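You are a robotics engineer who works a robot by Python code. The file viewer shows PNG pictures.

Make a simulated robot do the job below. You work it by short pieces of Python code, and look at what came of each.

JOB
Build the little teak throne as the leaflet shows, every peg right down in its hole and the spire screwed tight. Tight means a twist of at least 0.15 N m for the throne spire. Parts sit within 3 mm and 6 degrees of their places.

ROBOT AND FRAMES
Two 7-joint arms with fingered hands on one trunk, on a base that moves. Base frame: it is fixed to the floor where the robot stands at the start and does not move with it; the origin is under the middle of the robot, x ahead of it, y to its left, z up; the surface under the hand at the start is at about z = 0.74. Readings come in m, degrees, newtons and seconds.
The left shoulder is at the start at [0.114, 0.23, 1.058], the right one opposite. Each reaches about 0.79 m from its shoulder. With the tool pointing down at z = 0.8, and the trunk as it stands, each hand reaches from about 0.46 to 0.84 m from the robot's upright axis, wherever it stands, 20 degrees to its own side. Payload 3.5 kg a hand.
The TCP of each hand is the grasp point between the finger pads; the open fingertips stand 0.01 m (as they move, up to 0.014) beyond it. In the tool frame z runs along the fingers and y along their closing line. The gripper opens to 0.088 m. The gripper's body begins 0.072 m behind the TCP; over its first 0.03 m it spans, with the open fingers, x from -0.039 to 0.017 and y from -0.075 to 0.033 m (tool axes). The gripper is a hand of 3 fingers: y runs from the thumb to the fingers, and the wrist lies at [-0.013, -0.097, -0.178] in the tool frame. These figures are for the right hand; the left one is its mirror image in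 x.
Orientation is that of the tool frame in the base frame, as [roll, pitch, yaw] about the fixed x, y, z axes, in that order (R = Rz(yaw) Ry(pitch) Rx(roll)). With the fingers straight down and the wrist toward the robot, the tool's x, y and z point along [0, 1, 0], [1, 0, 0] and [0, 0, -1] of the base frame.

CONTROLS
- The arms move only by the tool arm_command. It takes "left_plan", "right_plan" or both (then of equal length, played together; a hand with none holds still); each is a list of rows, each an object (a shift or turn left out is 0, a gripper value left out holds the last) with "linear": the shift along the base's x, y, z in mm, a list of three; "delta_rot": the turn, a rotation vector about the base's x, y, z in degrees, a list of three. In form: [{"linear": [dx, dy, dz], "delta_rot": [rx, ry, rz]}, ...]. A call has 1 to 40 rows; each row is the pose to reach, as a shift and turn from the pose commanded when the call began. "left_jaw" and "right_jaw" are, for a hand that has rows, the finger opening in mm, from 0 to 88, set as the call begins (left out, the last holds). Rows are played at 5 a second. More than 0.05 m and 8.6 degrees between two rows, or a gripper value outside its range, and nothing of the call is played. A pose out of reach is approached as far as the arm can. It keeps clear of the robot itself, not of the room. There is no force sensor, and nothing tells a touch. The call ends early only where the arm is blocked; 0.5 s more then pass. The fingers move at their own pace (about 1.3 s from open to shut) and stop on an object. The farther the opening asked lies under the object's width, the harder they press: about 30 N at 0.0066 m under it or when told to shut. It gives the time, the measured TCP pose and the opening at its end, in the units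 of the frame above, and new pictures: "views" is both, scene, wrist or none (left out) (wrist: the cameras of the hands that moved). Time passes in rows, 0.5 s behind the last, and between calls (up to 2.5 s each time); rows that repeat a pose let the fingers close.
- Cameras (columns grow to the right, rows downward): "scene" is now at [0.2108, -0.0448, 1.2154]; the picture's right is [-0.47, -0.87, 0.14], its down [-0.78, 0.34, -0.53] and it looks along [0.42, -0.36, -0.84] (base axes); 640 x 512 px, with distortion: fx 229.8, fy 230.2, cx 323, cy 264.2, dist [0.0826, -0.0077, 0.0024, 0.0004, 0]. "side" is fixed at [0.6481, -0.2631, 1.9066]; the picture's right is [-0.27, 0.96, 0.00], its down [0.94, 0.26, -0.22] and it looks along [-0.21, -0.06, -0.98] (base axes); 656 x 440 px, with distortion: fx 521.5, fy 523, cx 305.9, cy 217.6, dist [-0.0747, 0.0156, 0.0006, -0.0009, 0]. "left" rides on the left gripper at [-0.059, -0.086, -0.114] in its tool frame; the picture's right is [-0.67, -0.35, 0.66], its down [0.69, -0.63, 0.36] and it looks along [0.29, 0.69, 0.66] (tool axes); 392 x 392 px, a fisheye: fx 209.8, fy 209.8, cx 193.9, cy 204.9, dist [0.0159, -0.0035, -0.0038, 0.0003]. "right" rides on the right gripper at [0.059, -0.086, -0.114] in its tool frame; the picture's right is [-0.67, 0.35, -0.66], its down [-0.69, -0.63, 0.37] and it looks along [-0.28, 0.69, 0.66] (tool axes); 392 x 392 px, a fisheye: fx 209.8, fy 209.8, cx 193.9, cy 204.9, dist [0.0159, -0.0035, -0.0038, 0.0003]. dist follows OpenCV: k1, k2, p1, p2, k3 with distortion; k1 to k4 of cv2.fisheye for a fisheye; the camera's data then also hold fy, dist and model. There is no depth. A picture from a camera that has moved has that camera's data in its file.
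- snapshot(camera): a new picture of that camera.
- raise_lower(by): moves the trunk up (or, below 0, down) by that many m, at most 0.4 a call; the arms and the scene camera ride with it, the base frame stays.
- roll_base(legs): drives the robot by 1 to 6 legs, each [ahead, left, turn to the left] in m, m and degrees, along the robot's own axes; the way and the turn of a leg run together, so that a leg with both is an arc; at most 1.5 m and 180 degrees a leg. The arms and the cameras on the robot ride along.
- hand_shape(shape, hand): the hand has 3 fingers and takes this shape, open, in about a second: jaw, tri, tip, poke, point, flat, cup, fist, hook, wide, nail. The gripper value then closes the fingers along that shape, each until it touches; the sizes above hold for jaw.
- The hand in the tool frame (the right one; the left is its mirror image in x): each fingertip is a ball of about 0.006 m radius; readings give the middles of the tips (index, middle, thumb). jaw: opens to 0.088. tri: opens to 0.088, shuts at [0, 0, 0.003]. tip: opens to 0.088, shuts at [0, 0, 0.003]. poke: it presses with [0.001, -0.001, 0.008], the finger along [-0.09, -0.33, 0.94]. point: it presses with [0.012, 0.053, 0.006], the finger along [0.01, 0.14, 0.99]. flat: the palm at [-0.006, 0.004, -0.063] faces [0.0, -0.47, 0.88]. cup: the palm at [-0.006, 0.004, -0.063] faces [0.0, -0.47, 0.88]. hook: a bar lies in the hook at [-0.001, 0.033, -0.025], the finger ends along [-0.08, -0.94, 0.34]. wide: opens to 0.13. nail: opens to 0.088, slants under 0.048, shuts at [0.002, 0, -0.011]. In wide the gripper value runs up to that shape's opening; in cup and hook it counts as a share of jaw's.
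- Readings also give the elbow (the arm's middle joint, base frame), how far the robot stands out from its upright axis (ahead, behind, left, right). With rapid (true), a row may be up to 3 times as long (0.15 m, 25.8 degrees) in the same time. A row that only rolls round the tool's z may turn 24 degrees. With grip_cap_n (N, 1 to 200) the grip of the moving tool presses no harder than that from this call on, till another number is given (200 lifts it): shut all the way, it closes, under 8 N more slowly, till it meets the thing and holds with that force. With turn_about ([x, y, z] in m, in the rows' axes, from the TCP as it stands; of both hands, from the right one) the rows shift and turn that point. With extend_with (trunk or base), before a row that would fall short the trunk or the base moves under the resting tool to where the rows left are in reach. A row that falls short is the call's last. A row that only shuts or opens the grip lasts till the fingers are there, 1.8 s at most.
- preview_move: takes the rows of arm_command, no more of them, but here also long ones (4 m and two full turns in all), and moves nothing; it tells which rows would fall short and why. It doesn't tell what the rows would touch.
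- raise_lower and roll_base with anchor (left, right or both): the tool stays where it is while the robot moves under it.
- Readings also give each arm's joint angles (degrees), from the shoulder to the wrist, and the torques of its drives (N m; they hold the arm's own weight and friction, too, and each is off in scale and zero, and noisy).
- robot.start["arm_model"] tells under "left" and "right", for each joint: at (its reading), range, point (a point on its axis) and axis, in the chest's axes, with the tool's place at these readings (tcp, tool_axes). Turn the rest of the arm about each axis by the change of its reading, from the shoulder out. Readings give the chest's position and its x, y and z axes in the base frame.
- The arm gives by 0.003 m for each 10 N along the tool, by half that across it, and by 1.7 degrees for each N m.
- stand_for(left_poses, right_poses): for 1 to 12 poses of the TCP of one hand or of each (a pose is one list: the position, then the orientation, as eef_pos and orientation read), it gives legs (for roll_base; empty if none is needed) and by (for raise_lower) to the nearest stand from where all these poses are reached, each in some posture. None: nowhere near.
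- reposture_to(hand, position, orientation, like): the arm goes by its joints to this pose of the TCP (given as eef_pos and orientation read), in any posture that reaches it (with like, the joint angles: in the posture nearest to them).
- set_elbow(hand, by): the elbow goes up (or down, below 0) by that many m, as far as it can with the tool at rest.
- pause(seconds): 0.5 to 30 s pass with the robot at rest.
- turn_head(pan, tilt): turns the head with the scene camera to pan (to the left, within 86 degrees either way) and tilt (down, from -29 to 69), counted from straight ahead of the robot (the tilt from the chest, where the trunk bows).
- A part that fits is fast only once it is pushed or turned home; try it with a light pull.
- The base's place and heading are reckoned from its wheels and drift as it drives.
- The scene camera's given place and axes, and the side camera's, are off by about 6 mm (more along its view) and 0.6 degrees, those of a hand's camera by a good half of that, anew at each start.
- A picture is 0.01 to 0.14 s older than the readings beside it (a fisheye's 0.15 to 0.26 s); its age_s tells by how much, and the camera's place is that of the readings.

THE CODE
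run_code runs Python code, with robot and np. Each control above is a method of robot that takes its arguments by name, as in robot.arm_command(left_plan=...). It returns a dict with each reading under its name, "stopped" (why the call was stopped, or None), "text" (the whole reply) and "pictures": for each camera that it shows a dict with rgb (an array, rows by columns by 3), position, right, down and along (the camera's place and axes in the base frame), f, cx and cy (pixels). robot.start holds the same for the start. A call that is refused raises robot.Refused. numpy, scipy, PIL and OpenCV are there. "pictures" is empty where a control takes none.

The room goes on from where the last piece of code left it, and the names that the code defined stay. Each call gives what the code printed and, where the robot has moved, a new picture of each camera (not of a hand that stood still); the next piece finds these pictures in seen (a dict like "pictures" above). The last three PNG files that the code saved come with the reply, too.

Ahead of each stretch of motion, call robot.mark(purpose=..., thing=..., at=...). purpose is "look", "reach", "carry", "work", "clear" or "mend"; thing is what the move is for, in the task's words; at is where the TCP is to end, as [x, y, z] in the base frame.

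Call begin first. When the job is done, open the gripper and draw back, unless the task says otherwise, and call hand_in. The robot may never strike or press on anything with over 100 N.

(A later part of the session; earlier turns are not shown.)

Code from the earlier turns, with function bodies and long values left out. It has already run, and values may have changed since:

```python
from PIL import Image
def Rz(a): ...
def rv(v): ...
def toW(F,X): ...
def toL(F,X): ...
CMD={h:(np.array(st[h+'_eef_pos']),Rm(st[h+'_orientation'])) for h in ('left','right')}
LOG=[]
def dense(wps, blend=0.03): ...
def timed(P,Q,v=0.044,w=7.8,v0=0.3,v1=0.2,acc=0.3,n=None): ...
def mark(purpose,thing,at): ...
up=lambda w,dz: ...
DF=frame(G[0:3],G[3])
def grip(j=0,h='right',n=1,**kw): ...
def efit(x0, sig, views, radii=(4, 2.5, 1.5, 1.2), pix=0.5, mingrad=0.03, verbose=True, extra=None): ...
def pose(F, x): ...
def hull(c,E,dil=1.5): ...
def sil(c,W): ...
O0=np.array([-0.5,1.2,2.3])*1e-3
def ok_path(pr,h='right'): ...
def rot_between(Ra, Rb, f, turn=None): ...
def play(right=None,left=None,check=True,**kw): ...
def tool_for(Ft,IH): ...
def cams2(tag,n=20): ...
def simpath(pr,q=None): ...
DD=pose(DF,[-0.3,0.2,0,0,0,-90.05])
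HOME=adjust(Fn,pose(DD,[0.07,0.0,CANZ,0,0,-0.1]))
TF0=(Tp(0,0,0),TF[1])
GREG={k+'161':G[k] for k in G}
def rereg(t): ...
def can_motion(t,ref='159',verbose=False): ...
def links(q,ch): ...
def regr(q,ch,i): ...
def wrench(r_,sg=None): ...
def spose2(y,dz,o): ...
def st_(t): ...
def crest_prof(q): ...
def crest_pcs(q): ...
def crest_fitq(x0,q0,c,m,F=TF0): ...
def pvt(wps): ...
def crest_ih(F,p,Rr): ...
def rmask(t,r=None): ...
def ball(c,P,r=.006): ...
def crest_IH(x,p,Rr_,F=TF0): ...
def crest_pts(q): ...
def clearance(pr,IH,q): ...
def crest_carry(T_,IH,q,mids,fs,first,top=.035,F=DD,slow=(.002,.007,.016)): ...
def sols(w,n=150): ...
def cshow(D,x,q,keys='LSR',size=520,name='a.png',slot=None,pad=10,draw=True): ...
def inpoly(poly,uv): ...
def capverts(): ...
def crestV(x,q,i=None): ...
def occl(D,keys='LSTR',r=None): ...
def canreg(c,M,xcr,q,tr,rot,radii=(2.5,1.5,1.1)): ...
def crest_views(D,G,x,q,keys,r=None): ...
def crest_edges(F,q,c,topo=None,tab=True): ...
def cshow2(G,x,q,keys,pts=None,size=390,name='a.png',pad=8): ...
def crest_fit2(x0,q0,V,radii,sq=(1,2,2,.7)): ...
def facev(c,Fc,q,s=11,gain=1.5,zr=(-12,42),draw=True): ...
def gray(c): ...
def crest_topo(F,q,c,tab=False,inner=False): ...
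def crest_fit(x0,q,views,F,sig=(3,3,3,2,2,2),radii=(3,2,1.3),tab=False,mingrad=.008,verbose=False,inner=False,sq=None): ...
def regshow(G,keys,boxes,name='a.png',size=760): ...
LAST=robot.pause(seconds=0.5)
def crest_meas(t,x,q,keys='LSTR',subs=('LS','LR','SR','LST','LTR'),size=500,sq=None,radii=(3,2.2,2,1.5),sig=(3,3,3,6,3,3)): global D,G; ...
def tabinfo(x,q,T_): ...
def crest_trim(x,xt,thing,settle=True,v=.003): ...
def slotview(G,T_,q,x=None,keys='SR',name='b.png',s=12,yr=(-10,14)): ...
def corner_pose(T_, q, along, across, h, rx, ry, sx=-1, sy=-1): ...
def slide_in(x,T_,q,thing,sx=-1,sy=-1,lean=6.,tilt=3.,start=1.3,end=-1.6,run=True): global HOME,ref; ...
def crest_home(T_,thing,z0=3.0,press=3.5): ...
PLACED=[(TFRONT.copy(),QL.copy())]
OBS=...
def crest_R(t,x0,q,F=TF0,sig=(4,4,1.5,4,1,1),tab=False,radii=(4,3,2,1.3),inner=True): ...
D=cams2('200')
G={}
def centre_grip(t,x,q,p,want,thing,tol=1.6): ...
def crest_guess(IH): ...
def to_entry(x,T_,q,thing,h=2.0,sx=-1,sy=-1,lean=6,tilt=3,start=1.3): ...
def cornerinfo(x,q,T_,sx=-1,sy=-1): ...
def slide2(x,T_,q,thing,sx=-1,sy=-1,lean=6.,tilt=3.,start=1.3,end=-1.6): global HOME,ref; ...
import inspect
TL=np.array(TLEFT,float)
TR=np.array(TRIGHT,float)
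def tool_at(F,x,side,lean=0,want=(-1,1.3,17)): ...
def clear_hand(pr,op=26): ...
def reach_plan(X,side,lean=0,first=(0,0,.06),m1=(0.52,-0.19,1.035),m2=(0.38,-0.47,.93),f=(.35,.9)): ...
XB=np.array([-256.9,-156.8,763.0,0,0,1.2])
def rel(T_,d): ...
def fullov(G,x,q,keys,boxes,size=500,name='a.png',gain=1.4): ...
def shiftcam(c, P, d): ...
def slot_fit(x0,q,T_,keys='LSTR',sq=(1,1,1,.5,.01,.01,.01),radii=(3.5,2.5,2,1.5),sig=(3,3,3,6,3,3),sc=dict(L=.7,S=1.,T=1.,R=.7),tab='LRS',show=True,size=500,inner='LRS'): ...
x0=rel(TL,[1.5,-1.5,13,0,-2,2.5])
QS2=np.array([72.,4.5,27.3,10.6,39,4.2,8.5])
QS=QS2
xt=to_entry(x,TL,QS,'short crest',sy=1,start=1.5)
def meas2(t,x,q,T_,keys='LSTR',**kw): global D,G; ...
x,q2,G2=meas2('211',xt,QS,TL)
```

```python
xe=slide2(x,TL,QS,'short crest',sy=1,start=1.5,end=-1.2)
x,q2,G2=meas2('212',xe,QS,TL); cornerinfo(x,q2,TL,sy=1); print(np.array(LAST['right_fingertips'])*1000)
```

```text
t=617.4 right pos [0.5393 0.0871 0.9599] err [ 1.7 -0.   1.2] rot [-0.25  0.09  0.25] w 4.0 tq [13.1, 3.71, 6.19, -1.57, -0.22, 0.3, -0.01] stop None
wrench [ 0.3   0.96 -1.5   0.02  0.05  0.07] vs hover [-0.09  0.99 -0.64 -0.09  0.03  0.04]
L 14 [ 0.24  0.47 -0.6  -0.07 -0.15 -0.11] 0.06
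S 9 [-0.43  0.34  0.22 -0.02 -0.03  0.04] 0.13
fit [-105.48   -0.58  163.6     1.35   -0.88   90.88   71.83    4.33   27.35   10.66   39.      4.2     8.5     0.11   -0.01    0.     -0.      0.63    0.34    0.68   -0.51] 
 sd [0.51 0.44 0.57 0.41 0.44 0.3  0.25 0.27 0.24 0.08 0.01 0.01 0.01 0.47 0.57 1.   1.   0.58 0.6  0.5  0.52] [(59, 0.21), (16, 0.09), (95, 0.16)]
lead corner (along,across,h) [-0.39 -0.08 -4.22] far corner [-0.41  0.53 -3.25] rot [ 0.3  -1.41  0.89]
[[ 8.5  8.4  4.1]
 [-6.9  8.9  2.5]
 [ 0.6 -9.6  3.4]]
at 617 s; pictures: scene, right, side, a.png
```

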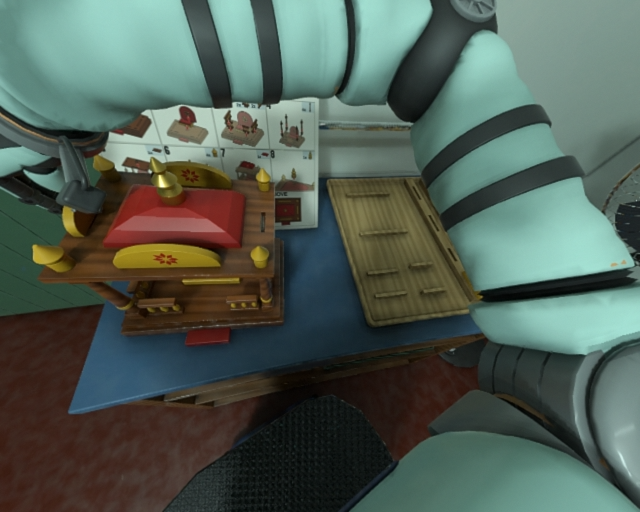

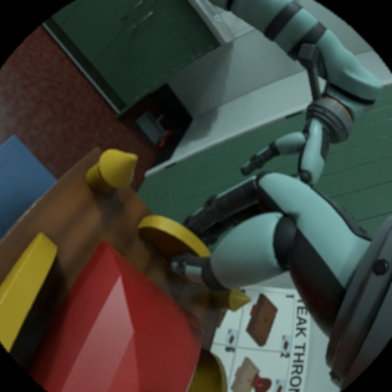

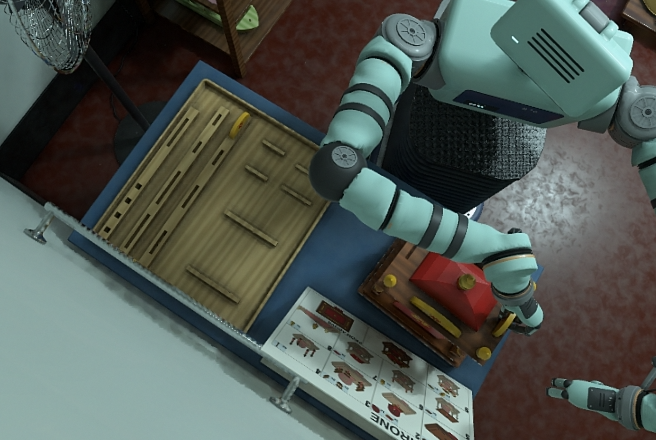

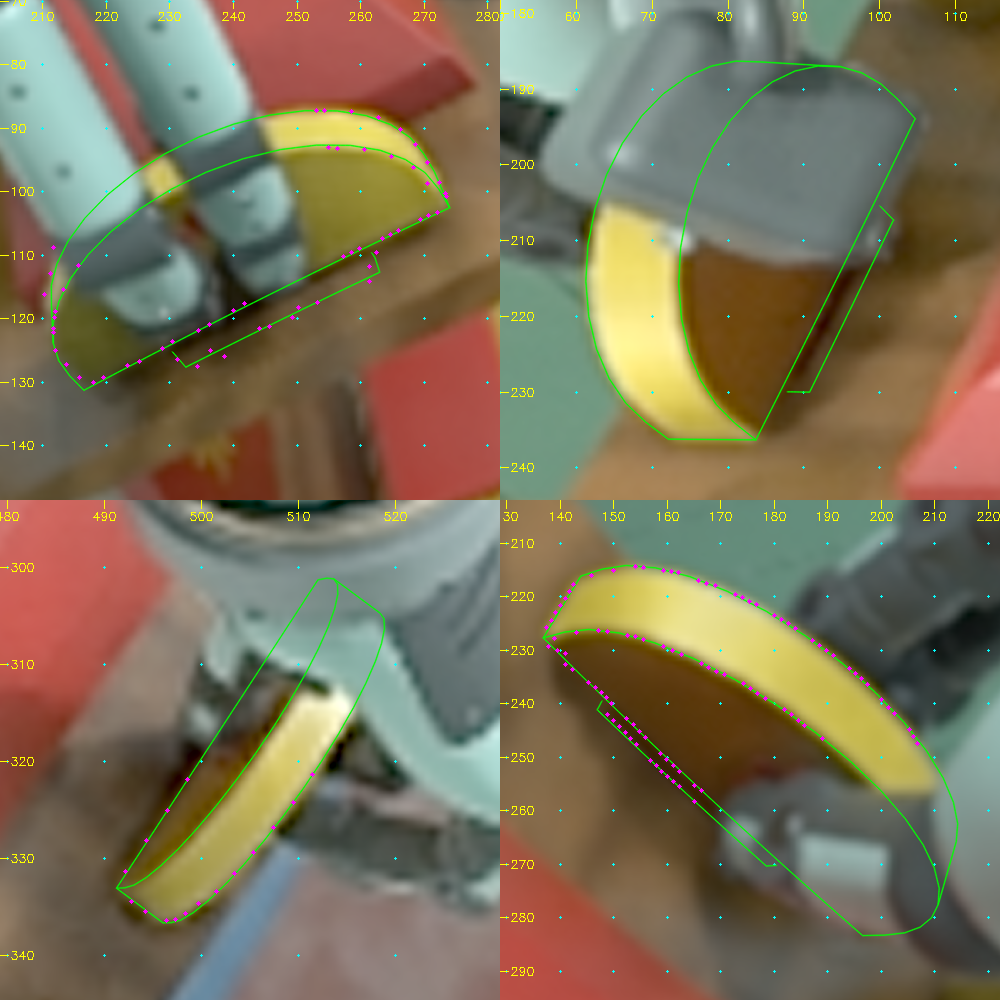

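```python
r=crest_home(TL,'short crest',z0=3.0,press=4.0)
x,q2,G2=meas2('213',TL+[0,0,.7,0,0,0],QS,TL,tab=''); tabinfo(x,q2,TL); print(np.array(LAST['right_fingertips'])*1000)
ims=[facev(G[k],pose(DD,TL),QS,s=10,gain=2,zr=(-12,34),draw=False) for k in 'LR']; Image.fromarray(np.vstack(ims)).save('b.png')
```

```text
t=618.6 right pos [0.5384 0.0853 0.9543] err [-0.3 -1.3  3.1] rot [-0.12 -0.08  0.08] w 4.1 tq [12.25, 3.29, 4.58, -1.24, 0.06, -0.06, -0.03] stop None
wrench [-0.04 -0.02 -4.27 -0.07  0.08  0.03]
L 14 [ 0.71  0.87 -0.04 -0.14 -0.17 -0.11] 0.07
S 9 [-0.64  0.75 -0.04 -0.03 -0.07  0.02] 0.1
fit [-104.66    0.2   159.67    1.48    0.14   89.67   71.71    4.36   27.35   10.68   39.      4.2     8.5    -0.16    0.19    0.07    0.12    0.08   -0.11    0.35   -0.53] 
 sd [0.52 0.43 0.56 0.61 0.45 0.36 0.25 0.26 0.25 0.08 0.01 0.01 0.01 0.46 0.56 0.52 0.56 0.59 0.59 0.47 0.48] [(45, 0.32), (8, 0.08), (16, 0.09), (80, 0.18)]
tab corners rel. slot ends (along, across, height): -x [ 0.33 -0.37 -7.97]  +x [ 0.32 -0.6  -7.39] tilt [ 1.03 -0.85 -0.33]
[[ 8.5  8.4  4.1]
 [-6.9  8.9  2.5]
 [ 0.6 -9.6  3.4]]
at 619 s; pictures: scene, right, side, a.png, b.png
```

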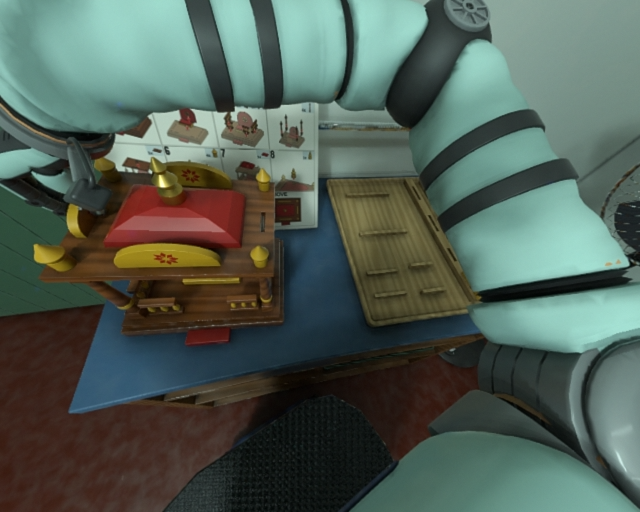

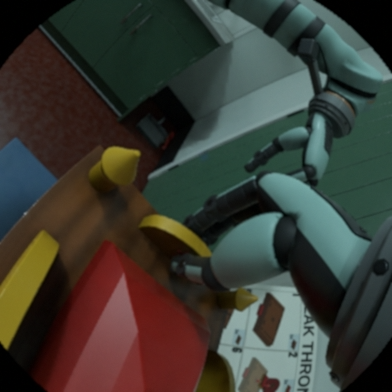

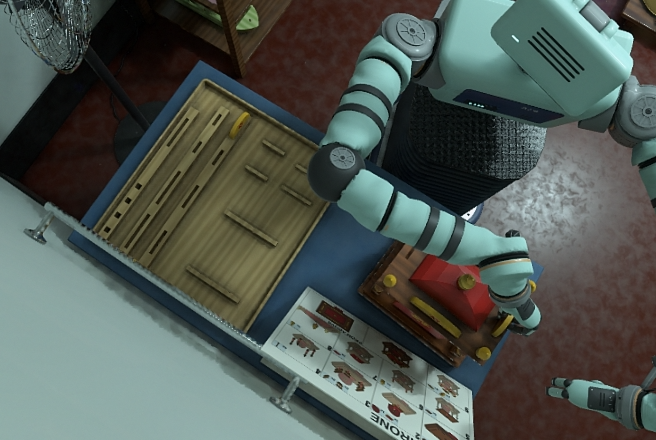

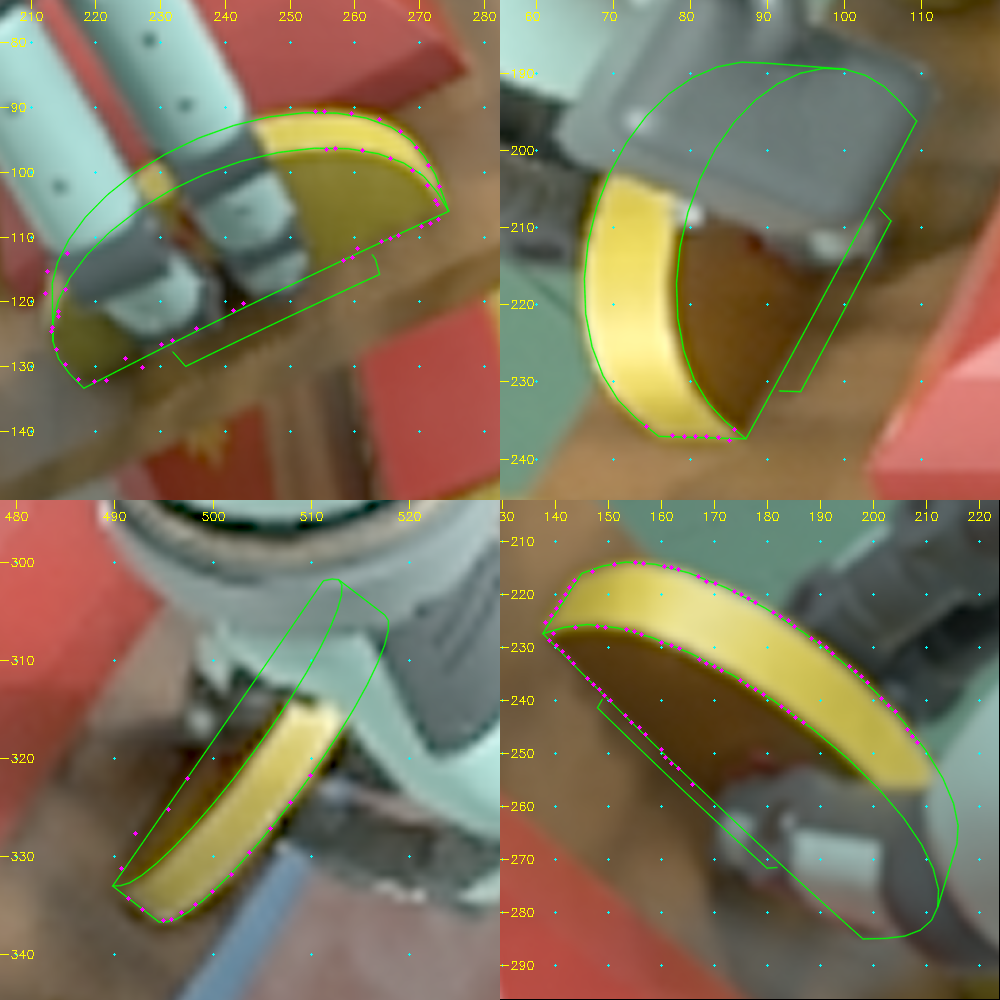

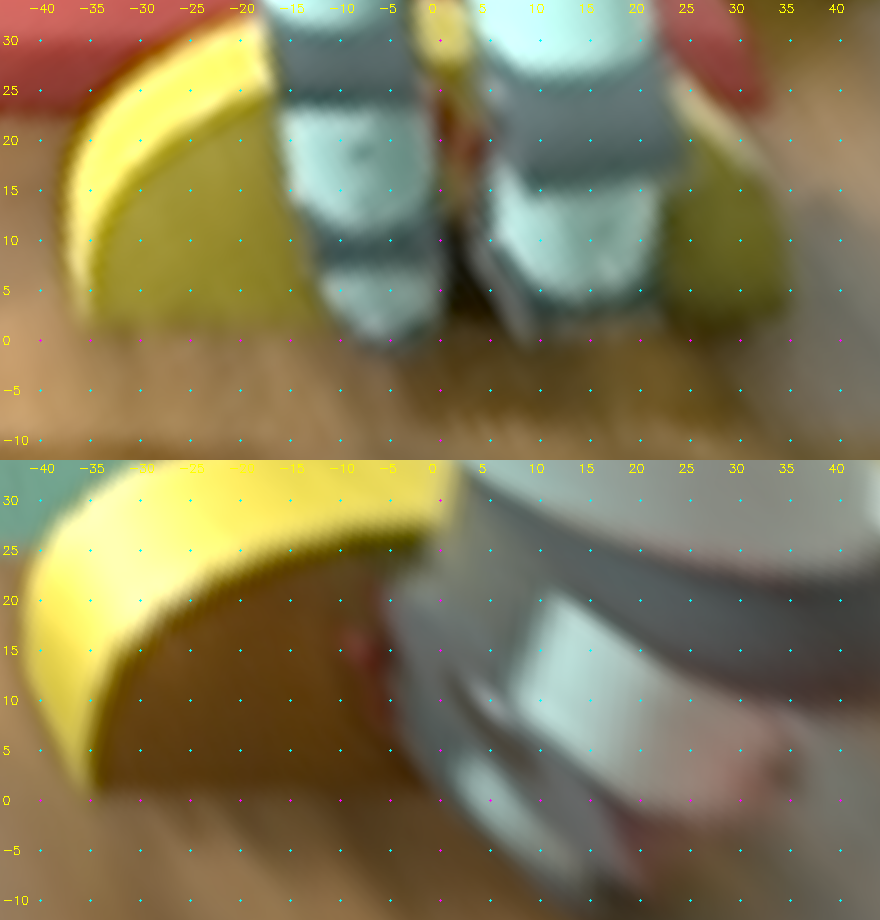

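```python
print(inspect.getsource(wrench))
for i,e in enumerate(LOG):
    r_=e[0]
    try:
        w_=wrench(r_)[0]
    except Exception as ex_: continue
    pd=toL(DF,np.array(r_['right_eef_pos']))*1000
    if abs(w_[2])>3.5 and abs(pd[0])<130 and abs(pd[1])<150: print(i,r_['time'],pd.round(0),w_[:3].round(1),r_['right_gripper_width'])
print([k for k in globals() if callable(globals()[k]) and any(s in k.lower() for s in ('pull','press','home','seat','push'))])
```

```text
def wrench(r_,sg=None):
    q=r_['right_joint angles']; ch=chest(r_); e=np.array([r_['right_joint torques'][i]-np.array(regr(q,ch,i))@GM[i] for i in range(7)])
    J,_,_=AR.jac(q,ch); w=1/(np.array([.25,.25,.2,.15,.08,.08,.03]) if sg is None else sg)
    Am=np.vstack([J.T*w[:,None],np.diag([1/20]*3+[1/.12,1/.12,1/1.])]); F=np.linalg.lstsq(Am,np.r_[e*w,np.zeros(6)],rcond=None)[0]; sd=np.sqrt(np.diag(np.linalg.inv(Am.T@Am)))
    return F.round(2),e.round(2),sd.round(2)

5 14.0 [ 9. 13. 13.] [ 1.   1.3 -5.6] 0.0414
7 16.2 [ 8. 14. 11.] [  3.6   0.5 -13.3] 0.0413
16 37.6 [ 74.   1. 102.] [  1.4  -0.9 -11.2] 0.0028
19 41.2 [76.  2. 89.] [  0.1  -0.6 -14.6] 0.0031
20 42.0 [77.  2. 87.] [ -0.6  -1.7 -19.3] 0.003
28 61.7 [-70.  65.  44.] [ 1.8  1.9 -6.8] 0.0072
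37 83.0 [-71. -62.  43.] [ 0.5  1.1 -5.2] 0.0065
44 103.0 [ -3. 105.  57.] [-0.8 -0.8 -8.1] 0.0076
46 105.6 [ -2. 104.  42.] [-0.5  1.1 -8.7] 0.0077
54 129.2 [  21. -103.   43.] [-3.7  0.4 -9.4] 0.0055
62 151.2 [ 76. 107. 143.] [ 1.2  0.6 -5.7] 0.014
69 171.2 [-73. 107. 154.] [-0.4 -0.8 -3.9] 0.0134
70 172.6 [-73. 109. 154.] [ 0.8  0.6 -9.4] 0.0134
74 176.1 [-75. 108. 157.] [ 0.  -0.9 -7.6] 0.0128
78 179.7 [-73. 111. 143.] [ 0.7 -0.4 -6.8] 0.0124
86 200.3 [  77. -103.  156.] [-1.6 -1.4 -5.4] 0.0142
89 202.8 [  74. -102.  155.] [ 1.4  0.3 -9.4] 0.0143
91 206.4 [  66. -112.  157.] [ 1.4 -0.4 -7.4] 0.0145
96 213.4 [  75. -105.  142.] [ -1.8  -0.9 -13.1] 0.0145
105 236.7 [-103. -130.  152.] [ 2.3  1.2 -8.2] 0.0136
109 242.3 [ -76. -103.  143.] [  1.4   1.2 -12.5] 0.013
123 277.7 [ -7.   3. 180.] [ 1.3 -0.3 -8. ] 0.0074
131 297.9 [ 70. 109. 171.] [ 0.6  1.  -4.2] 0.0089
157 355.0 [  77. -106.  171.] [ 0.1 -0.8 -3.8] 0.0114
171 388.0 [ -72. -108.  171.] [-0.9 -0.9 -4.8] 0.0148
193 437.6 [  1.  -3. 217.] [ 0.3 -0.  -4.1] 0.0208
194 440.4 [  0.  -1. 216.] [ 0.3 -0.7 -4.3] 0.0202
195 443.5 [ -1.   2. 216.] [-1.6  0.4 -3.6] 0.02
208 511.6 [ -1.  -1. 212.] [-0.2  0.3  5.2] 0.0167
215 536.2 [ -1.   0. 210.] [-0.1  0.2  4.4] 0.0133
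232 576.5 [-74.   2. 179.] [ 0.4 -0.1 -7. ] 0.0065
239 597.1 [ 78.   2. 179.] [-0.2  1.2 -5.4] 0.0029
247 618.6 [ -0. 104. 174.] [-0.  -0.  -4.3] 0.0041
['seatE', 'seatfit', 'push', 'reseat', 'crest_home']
at 619 s; pictures: none, as the robot has not moved
```

```python
mark('work','short crest',HOME[0]); r=play(right=[up(HOME,z/1000) for z in (-4,-5.5,-7,-7.5,-7.5)],rj=0,grip_cap_n=14); print('wrench',wrench(r)[0])
x,q2,G2=meas2('214',TL+[0,0,.7,0,0,0],QS,TL,tab=''); tabinfo(x,q2,TL); print(np.array(LAST['right_fingertips'])*1000)
ims=[facev(G[k],pose(DD,TL),QS,s=10,gain=2,zr=(-12,34),draw=False) for k in 'LR']; Image.fromarray(np.vstack(ims)).save('b.png')
print(can_motion('213'),can_motion('214'))
```

```text
t=619.6 right pos [0.5381 0.0867 0.9532] err [-0.6  0.1  5.5] rot [-0.07  0.01  0.18] w 5.8 tq [9.29, 3.0, 1.76, -0.4, 0.44, -0.49, -0.01] stop None
wrench [ -0.74  -1.98 -10.42   0.03   0.07   0.  ]
L 14 [-0.37  0.1   0.81 -0.21 -0.2  -0.15] 0.06
S 10 [-0.58  0.33  0.33 -0.02 -0.04  0.06] 0.1
fit [-104.55    0.28  159.61    1.27    0.39   89.57   71.64    4.26   27.31   10.65   39.      4.2     8.5    -0.1     0.18   -0.     -0.      0.06   -0.37    0.43   -0.56] 
 sd [0.54 0.45 0.59 0.6  0.45 0.37 0.26 0.27 0.24 0.08 0.01 0.01 0.01 0.48 0.59 1.   1.   0.59 0.61 0.52 0.53] [(44, 0.22), (16, 0.1), (78, 0.15)]
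tab corners rel. slot ends (along, across, height): -x [ 0.37 -0.44 -7.93]  +x [ 0.36 -0.74 -7.55] tilt [ 1.06 -0.56 -0.43]
[[ 6.8  6.4  3.3]
 [-8.6  8.7  2.1]
 [-0.4 -9.5  3.4]]
(array([-0.23,  0.22,  0.16,  0.16]), 4, np.float64(0.04)) (array([-0.22, -0.31, -0.1 , -0.39]), 4, np.float64(0.02))
at 620 s; pictures: scene, side, a.png, b.png
```

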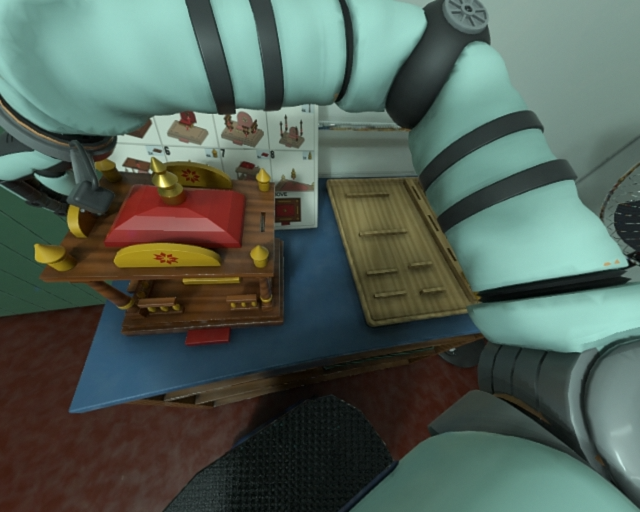

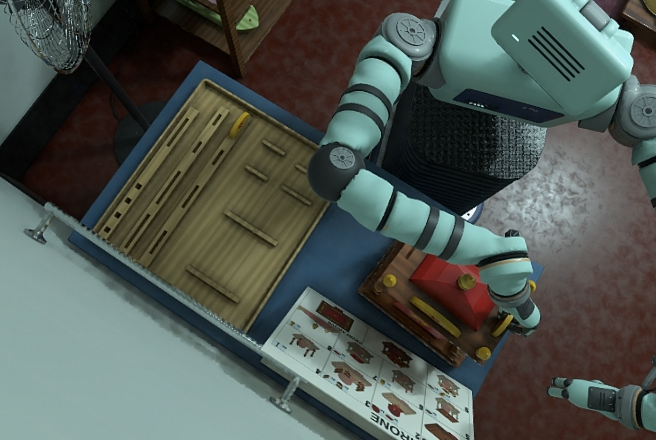

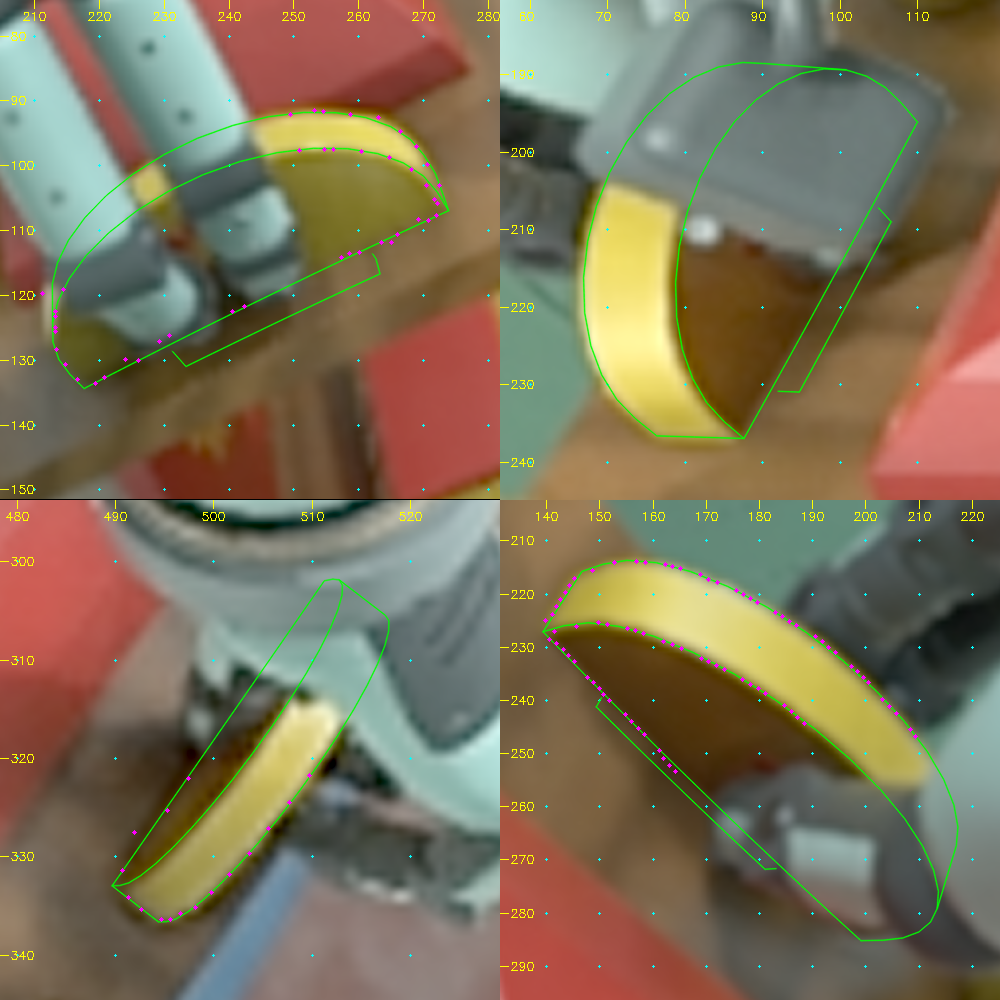

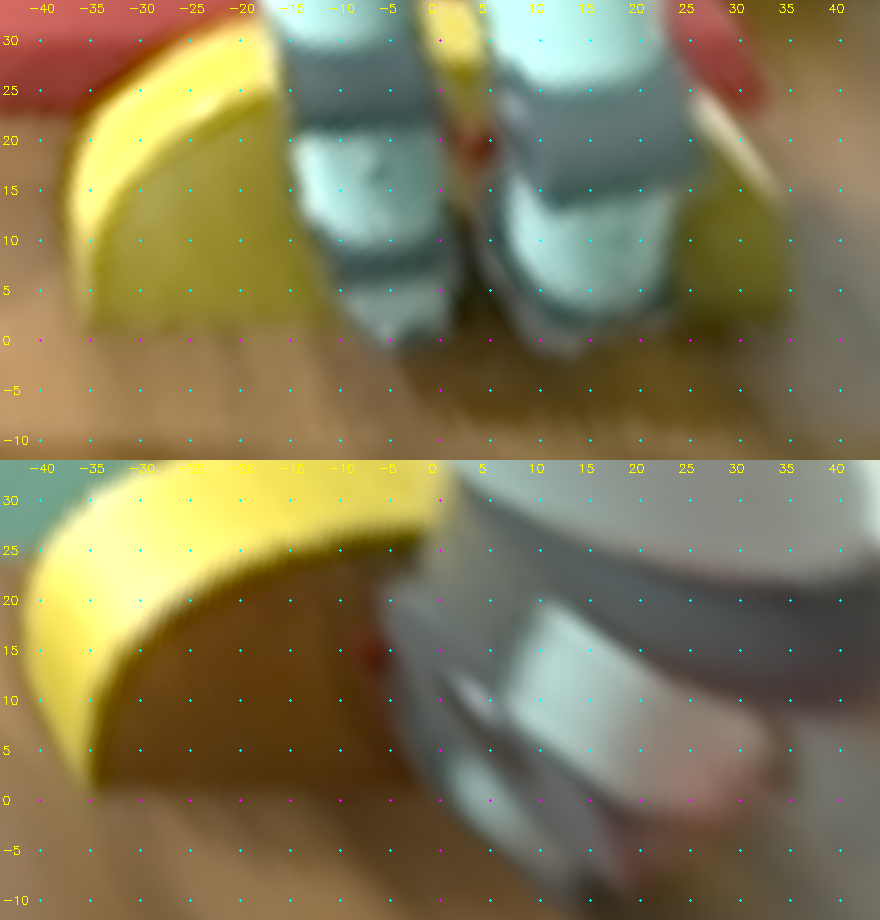

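```python
PLACED.append((TL.copy(),QS.copy()))
for xx,zz,rr in ((0,19,8),(16,16,8),(-16,16,8),(28,8,7),(-28,8,7)):
    OBS.append((toW(pose(DD,TL),np.array([[xx,0,zz]])/1000)[0],rr/1000))
def reachB(side,lean,dyaw=0,m2=(0.36,-0.30,1.0),m3=(0.27,-0.50,.89),f=(.2,.5,.9)):
    c0=up(HOME,-.0015); A=tool_at(TF0,XB,side,lean,want=(-.5,0.2,17)); A=(A[0],Rz(dyaw)@A[1])
    m1=toW(DF,np.array([[-70,25,262]])/1000)[0]
    wps=[c0,up(c0,.06),(m1,rot_between(c0[1],A[1],f[0])),(np.array(m2),rot_between(c0[1],A[1],f[1])),(np.array(m3),rot_between(c0[1],A[1],f[2])),up(A,.055),A]
    pr=[up(HOME,-.0028),c0]+timed(*dense(wps,[.03,.05,.1,.06,.03]),v0=.4,v1=.04); return pr+[pr[-1]],A
for side,lean in ((-13,0),(-6,0),(0,0),(6,0),(-6,-4),(-13,-4)):
    pr,A=reachB(side,lean); S_=simpath(pr); print(side,lean,len(pr),ok_path(pr)[1][:150]); print('   ',S_[-1,3:].round(2),S_[:,-1].max().round(1),min(clear_hand(pr)[5:]))
```

```text
-13 0 27 every row is in reach
    [  -0.02   -0.49    1.1   107.34  144.   -129.27  104.89  161.    -71.24 -105.08    4.94] 33.3 42
-6 0 27 every row is in reach
    [  -0.01   -0.5     1.09  113.03  143.04 -130.43  102.04  159.11  -80.11  -93.58    0.07] 21.8 42
0 0 27 every row is in reach
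    [  -0.     -0.5     1.07  121.36  142.65 -133.25   99.05  156.96  -89.41  -82.13    0.06] 16.2 42
6 0 27 right hand would fall short: row 20 (row 20: joint 2, 5 at its end (1 is at the shoulder); short by 0.022 m and 1.0 degrees; another posture of the ar
    [   0.     -0.51    1.04  132.89  143.9  -137.08   95.52  155.31 -101.69  -68.96    0.05] 17.3 42
-6 -4 27 every row is in reach
    [  -0.01   -0.5     1.11  105.49  141.28 -126.43  105.62  156.87  -73.43  -95.37    0.07] 15.3 42
-13 -4 27 every row is in reach
    [  -0.01   -0.49    1.12   99.22  142.97 -125.    108.43  160.31  -64.91 -108.27    0.07] 28.2 42
at 620 s; pictures: scene, side
```

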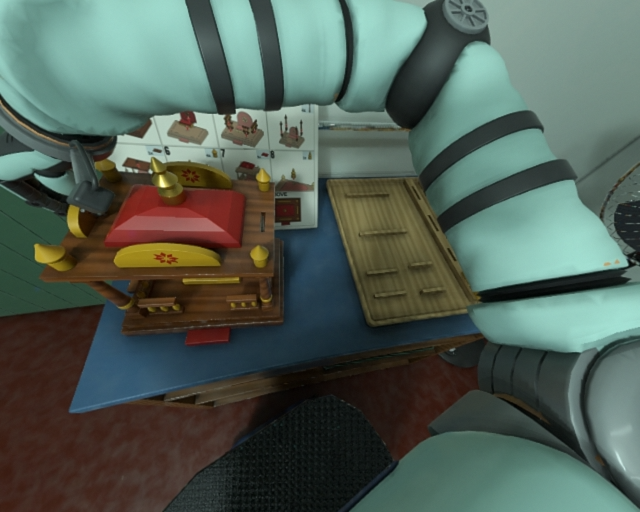

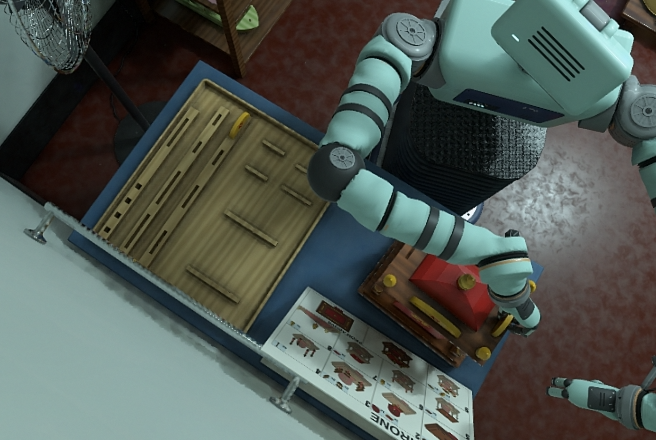

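```python
def reachB(side,lean,m2=(0.385,-0.30,1.0),m3=(0.315,-0.51,.865),f=(.2,.5,.9),top=.036):
    c0=up(HOME,-.0015); A=tool_at(TF0,XB,side,lean,want=(-.5,0.2,17))
    m1=toW(DF,np.array([[-62,25,262]])/1000)[0]
    wps=[c0,up(c0,.06),(m1,rot_between(c0[1],A[1],f[0])),(np.array(m2),rot_between(c0[1],A[1],f[1])),(np.array(m3),rot_between(c0[1],A[1],f[2])),up(A,top),A]
    pr=[up(HOME,-.0028),c0]+timed(*dense(wps,[.03,.05,.1,.06,.014]),v0=.4,v1=.04); return pr+[pr[-1]],A
for side,lean in ((-6,0),(0,0),(3,0),(-3,-3),(0,-3),(3,-3)):
    pr,A=reachB(side,lean); S_=simpath(pr); print(side,lean,len(pr),ok_path(pr)[1][:150]); print('   ',S_[-1,3:].round(2),S_[:,-1].max().round(1),min(clear_hand(pr)[5:]))
pr,A=reachB(0,-3); print(simpath(pr)[12:].round(2)); print([(toL(pose(TF0,XB),w[0]+O0)*1000).round(0).tolist() for w in pr[-9:]])
```

```text
-6 0 27 every row is in reach
    [  -0.01   -0.5     1.09  112.98  143.02 -130.42  102.04  159.14  -80.08  -93.62    0.07] 4.5 32
0 0 27 every row is in reach
    [  -0.01   -0.5     1.06  123.07  143.49 -133.53   98.97  156.15  -90.69  -80.77    0.06] 0.1 32
3 0 27 every row is in reach
    [  -0.     -0.5     1.05  128.11  143.74 -135.27   97.29  155.45  -96.23  -74.7     0.05] 0.1 32
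-3 -3 27 every row is in reach
    [  -0.01   -0.5     1.09  112.4   141.73 -129.17  103.27  155.6   -80.16  -88.49    0.07] 0.3 32
0 -3 27 every row is in reach
    [  -0.     -0.5     1.08  116.01  141.14 -130.64  101.76  155.    -84.44  -83.37    0.07] 0.1 32
3 -3 27 every row is in reach
    [   0.     -0.51    1.07  121.03  141.12 -132.68  100.1   154.19  -89.67  -77.53    0.06] 0.1 32
[[   0.4    -0.23    1.01    0.15   -0.51    1.14  108.02  111.65  -66.77  132.37  147.08  -70.5    -4.71    0.03]
 [   0.39   -0.28    1.      0.11   -0.52    1.14  105.7   119.32  -69.79  131.05  152.77  -72.05  -16.3     0.03]
 [   0.38   -0.31    0.98    0.08   -0.51    1.14  104.07  125.46  -74.31  129.02  157.01  -74.2   -26.97    0.02]
 [   0.37   -0.35    0.97    0.06   -0.51    1.14  102.88  129.88  -79.55  126.45  159.74  -76.46  -36.35    0.02]
 [   0.36   -0.39    0.94    0.04   -0.51    1.13  103.13  132.89  -86.24  123.25  161.    -78.94  -44.61    0.11]
 [   0.34   -0.42    0.92    0.03   -0.51    1.12  106.41  134.76  -94.83  118.96  161.    -82.53  -51.07    0.06]
 [   0.33   -0.46    0.9     0.03   -0.51    1.11  109.5   135.68 -102.43  113.66  161.    -86.12  -56.93    0.07]
 [   0.32   -0.49    0.88    0.02   -0.51    1.1   112.29  136.3  -109.48  108.    161.    -89.32  -62.81    0.07]
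 [   0.29   -0.51    0.85    0.02   -0.51    1.1   112.25  137.76 -114.7   104.45  160.93  -90.35  -69.55    0.02]
 [   0.27   -0.52    0.83    0.     -0.5     1.1   112.12  140.55 -118.54  104.06  159.68  -90.36  -74.22    0.01]
 [   0.25   -0.53    0.81   -0.01   -0.5     1.09  112.39  142.43 -121.95  103.53  158.37  -89.94  -77.93    0.  ]
 [   0.24   -0.53    0.79   -0.01   -0.5     1.09  114.09  142.   -126.43  102.69  156.51  -87.2   -80.93    0.  ]
 [   0.24   -0.53    0.78   -0.     -0.5     1.08  115.47  141.38 -129.46  102.03  155.4   -85.2   -82.69    0.  ]
 [   0.24   -0.53    0.78   -0.     -0.5     1.08  116.01  141.14 -130.64  101.76  155.    -84.44  -83.37    0.07]
 [   0.24   -0.53    0.78   -0.     -0.5     1.08  116.01  141.14 -130.64  101.76  155.    -84.44  -83.37    0.07]]
[[63.0, 97.0, 138.0], [58.0, 61.0, 115.0], [43.0, 31.0, 90.0], [20.0, 14.0, 70.0], [3.0, 2.0, 53.0], [-0.0, 0.0, 34.0], [-0.0, 0.0, 22.0], [-0.0, 0.0, 17.0], [-0.0, 0.0, 17.0]]
at 620 s; pictures: scene, side
```

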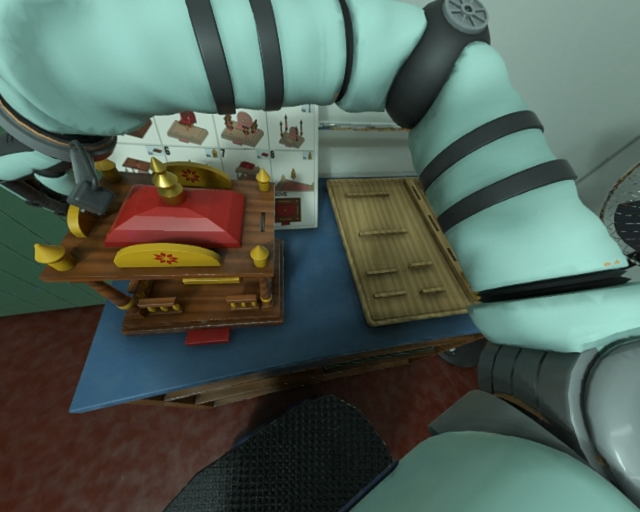

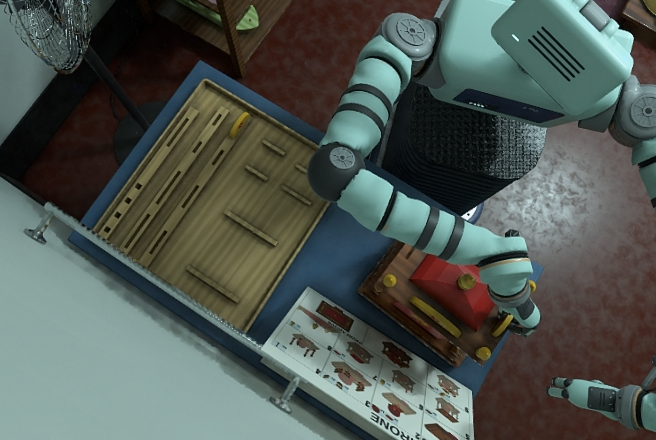

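```python
pr,A=reachB(0,-2,top=.04); print(len(pr),ok_path(pr),clear_hand(pr))
mark('clear','short crest',pr[5][0]); r=play(right=pr[:2],rj=26,grip_cap_n=7)
mark('reach','short crest',A[0]+O0); r=play(right=pr[2:]); print(r['right_joint angles'],r['right_elbow'])
x,p,Rr_=crest_R('215',XB,QS,sig=(4,4,2,.7,.7,1),radii=(5,3,2,1.3)); print(np.array(LAST['right_fingertips'])*1000)
```

```text
27 (True, 'every row is in reach') [4, 4, 6, 27, 46, 39, 42, 32, 50, 50, 60, 89, 123, 156, 188, 218, 250, 284, 321, 357, 392, 412, 426, 431, 434, 435, 435]
t=620.5 right pos [0.5392 0.0843 0.9532] err [ 0.5 -2.3 -0.5] rot [-0.12 -0.08  0.08] w 11.1 tq [13.4, 4.6, 6.29, -1.55, -0.29, 0.35, 0.02] stop None
t=626.6 right pos [ 0.2461 -0.5313  0.7792] err [1.4 0.9 1.5] rot [-0.09 -0.29 -0.24] w 26.2 tq [-0.45, -0.8, 5.36, -0.66, 0.16, 0.08, 0.03] stop None
[107.9, 138.9, -127.9, 103.0, 159.3, -79.6, -89.1] [0.0033, -0.5055, 1.1017]
215 [-254.93 -156.45  761.55   -0.38    0.07    0.13] tcp in crest [-1.8  1.3 17.1]
[[  7.2  19.2   3.1]
 [ -7.5  19.7   2.7]
 [ -0.1 -19.8   1.7]]
at 627 s; pictures: scene, right, side, a.png
```

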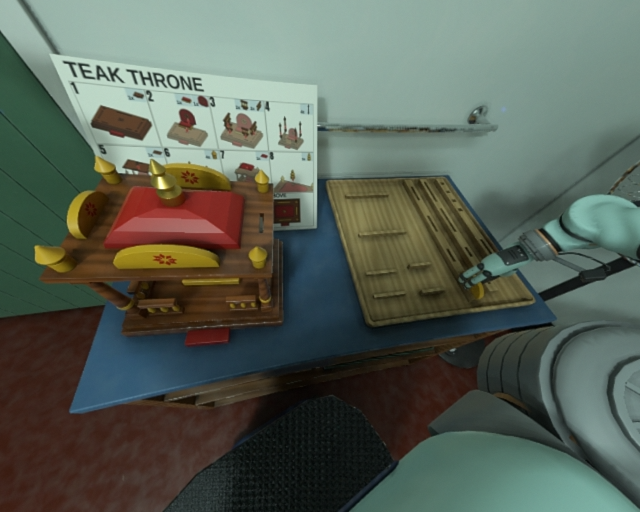

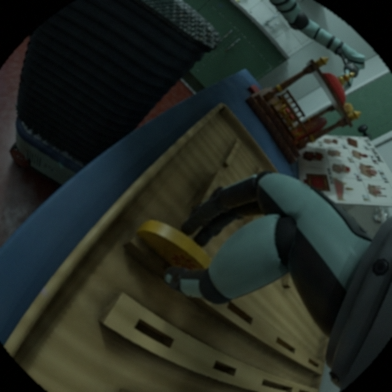

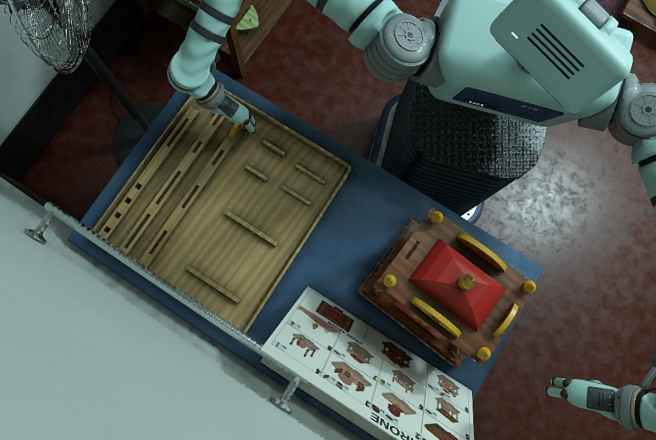

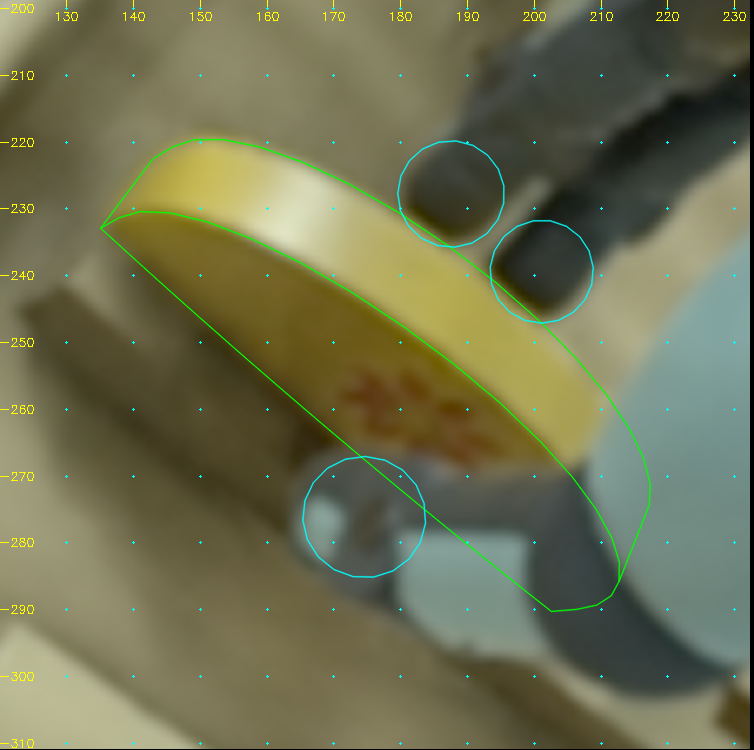

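```python
d=toW(pose(TF0,x),np.array([[-.5,-.3,17.3]])/1000)[0]-p; w=(CMD['right'][0]+d,CMD['right'][1])
mark('reach','short crest',p+d); r=play(right=[w,w],rj=0,grip_cap_n=7); print(r['right_gripper_width'],np.array(r['right_fingertips'])*1000)
res=crest_R('216',x,QS,sig=(1.5,2,1.2,8,2,2),radii=(5,4,3,2,1.3)); IH=crest_IH(*res); print(IH[0]*1000)
```

```text
t=627.4 right pos [ 0.2461 -0.5332  0.7787] err [0.7 0.8 0.8] rot [-0.09 -0.29 -0.24] w 11.6 tq [-0.77, -0.82, 5.05, -0.9, 0.18, 0.08, 0.0] stop None
0.0116 [[  6.8  10.3   3.2]
 [ -6.5  10.9   3.2]
 [ -0.4 -11.6   2.3]]
216 [-255.61 -156.79  760.55   -0.27   -0.3    -0.44] tcp in crest [-0.6 -0.2 17.4]
[-0.6068  0.6924 17.3412]
at 627 s; pictures: scene, right, side, a.png
```

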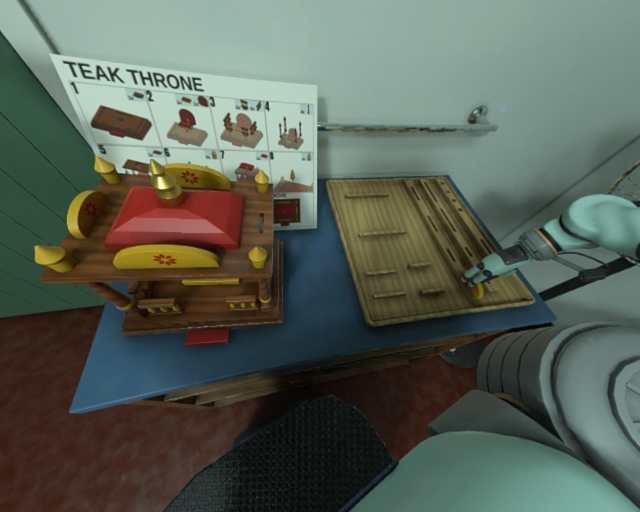

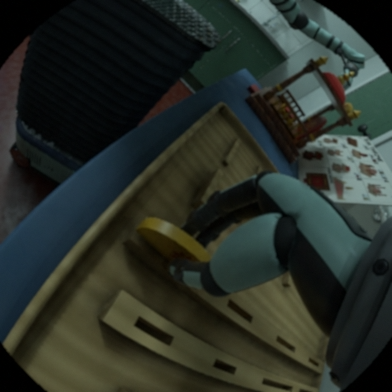

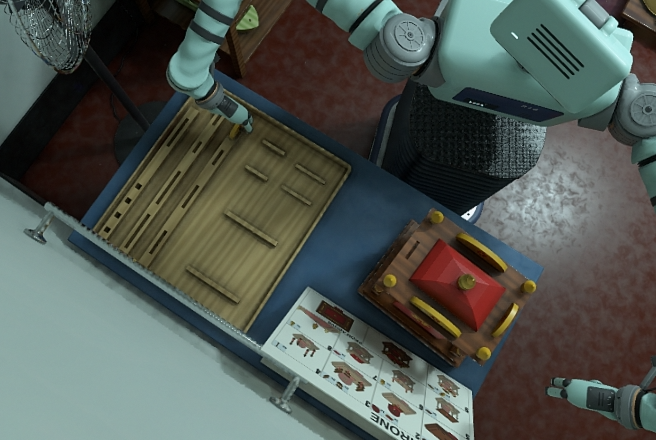

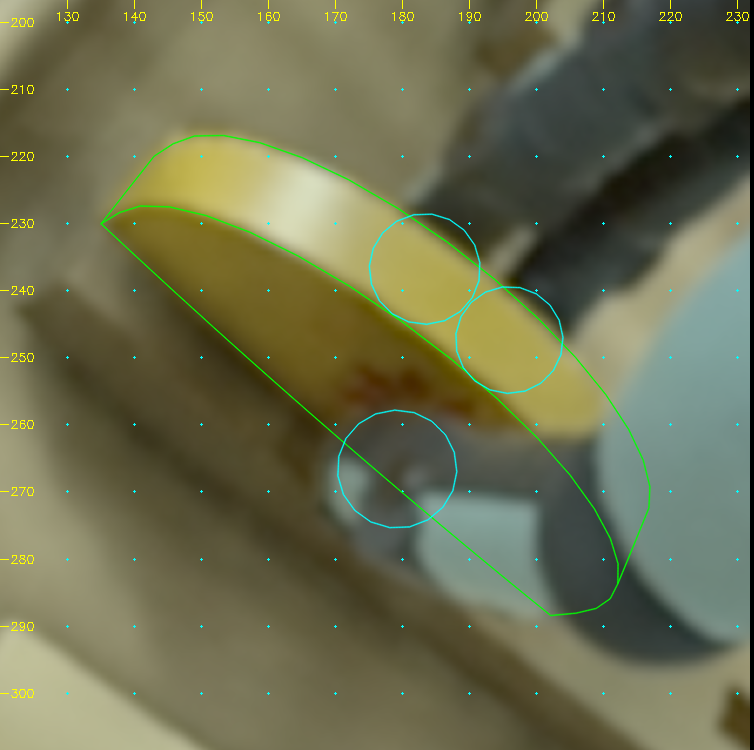

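```python
r=grip(0,grip_cap_n=7)
res=crest_R('217',res[0],QS,sig=(1.5,2,1.2,8,2,2),radii=(5,4,3,2,1.3)); IH=crest_IH(*res); print(IH[0]*1000)
hov=rel(TR,[0,0,16,0,-2,0]); c0=CMD['right']; tg=tool_for(pose(DD,hov),IH); tg=(tg[0]-O0,tg[1])
p0=[up(c0,z) for z in (.002,.007,.015)]
wps=[p0[-1],up(c0,.04),(np.array([.32,-.50,.875]),rot_between(c0[1],tg[1],.1)),(np.array([.405,-.27,1.0]),rot_between(c0[1],tg[1],.6)),up(tg,.05),tg]
pr=p0+timed(*dense(wps,[.014,.06,.1,.03]),v0=.6,v1=.04); pr+=[pr[-1]]*2
print(len(pr),ok_path(pr)); print(clearance(pr,IH,QS)); print(simpath(pr)[::2].round(2))
```

```text
t=628.1 right pos [ 0.2462 -0.5334  0.779 ] err [0.8 0.6 1.1] rot [-0.09 -0.29 -0.24] w 8.4 tq [-1.06, 0.05, 5.22, -1.08, 0.19, 0.06, -0.03] stop None
tips [[6.9, 8.8, 2.6], [-6.9, 8.5, 2.4], [0.0, -9.3, 1.9]]
217 [-255.55 -156.59  760.98   -3.56   -0.47   -0.01] tcp in crest [-0.4 -1.7 17.2]
[-0.4983  1.1537 17.1913]
23 (True, 'every row is in reach')
[(436, 326, 999), (434, 326, 999), (433, 326, 999), (429, 325, 999), (412, 311, 999), (387, 290, 999), (352, 280, 999), (316, 277, 999), (280, 273, 999), (247, 271, 999), (214, 270, 999), (181, 270, 999), (153, 271, 999), (122, 273, 999), (87, 317, 999), (59, 381, 125), (45, 999, 54), (36, 999, 42), (29, 999, 23), (27, 999, 11), (27, 999, 7), (27, 999, 7), (27, 999, 7)]
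[[   0.25   -0.53    0.78    0.01   -0.51    1.1   108.22  137.53 -128.34  101.11  160.41  -80.56  -89.34    0.1 ]
 [   0.25   -0.53    0.79    0.01   -0.5     1.1   107.24  138.65 -125.2   101.79  161.    -83.01  -86.99    0.01]
 [   0.27   -0.53    0.83   -0.     -0.5     1.1   111.68  140.48 -118.52  103.68  161.    -91.16  -74.55    0.05]
 [   0.32   -0.49    0.88    0.03   -0.51    1.09  117.74  135.86 -112.32  107.44  161.    -92.8   -58.81    0.04]
 [   0.35   -0.42    0.92    0.04   -0.52    1.1   118.38  132.3  -103.91  117.    159.66  -87.59  -45.08    0.02]
 [   0.38   -0.35    0.96    0.08   -0.52    1.11  120.33  125.41  -96.43  123.38  157.67  -81.76  -31.07    0.02]
 [   0.4    -0.28    0.99    0.13   -0.52    1.13  122.99  114.49  -90.52  126.02  153.66  -75.15  -16.87    0.01]
 [   0.43   -0.2     1.01    0.2    -0.5     1.15  125.61  100.43  -87.46  125.65  146.02  -67.48   -3.03    0.01]
 [   0.45   -0.13    1.02    0.26   -0.47    1.17  128.03   87.06  -87.17  122.55  138.02  -61.68    8.01    0.01]
 [   0.46   -0.11    0.99    0.28   -0.45    1.17  125.43   82.98  -89.1   123.95  129.58  -55.14   10.78    0.  ]
 [   0.46   -0.11    0.97    0.28   -0.46    1.17  123.72   82.82  -90.    125.14  126.34  -52.72   10.87    0.05]
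 [   0.46   -0.11    0.97    0.28   -0.46    1.17  123.72   82.82  -90.    125.14  126.34  -52.72   10.87    0.05]]
at 628 s; pictures: scene, side, a.png
```

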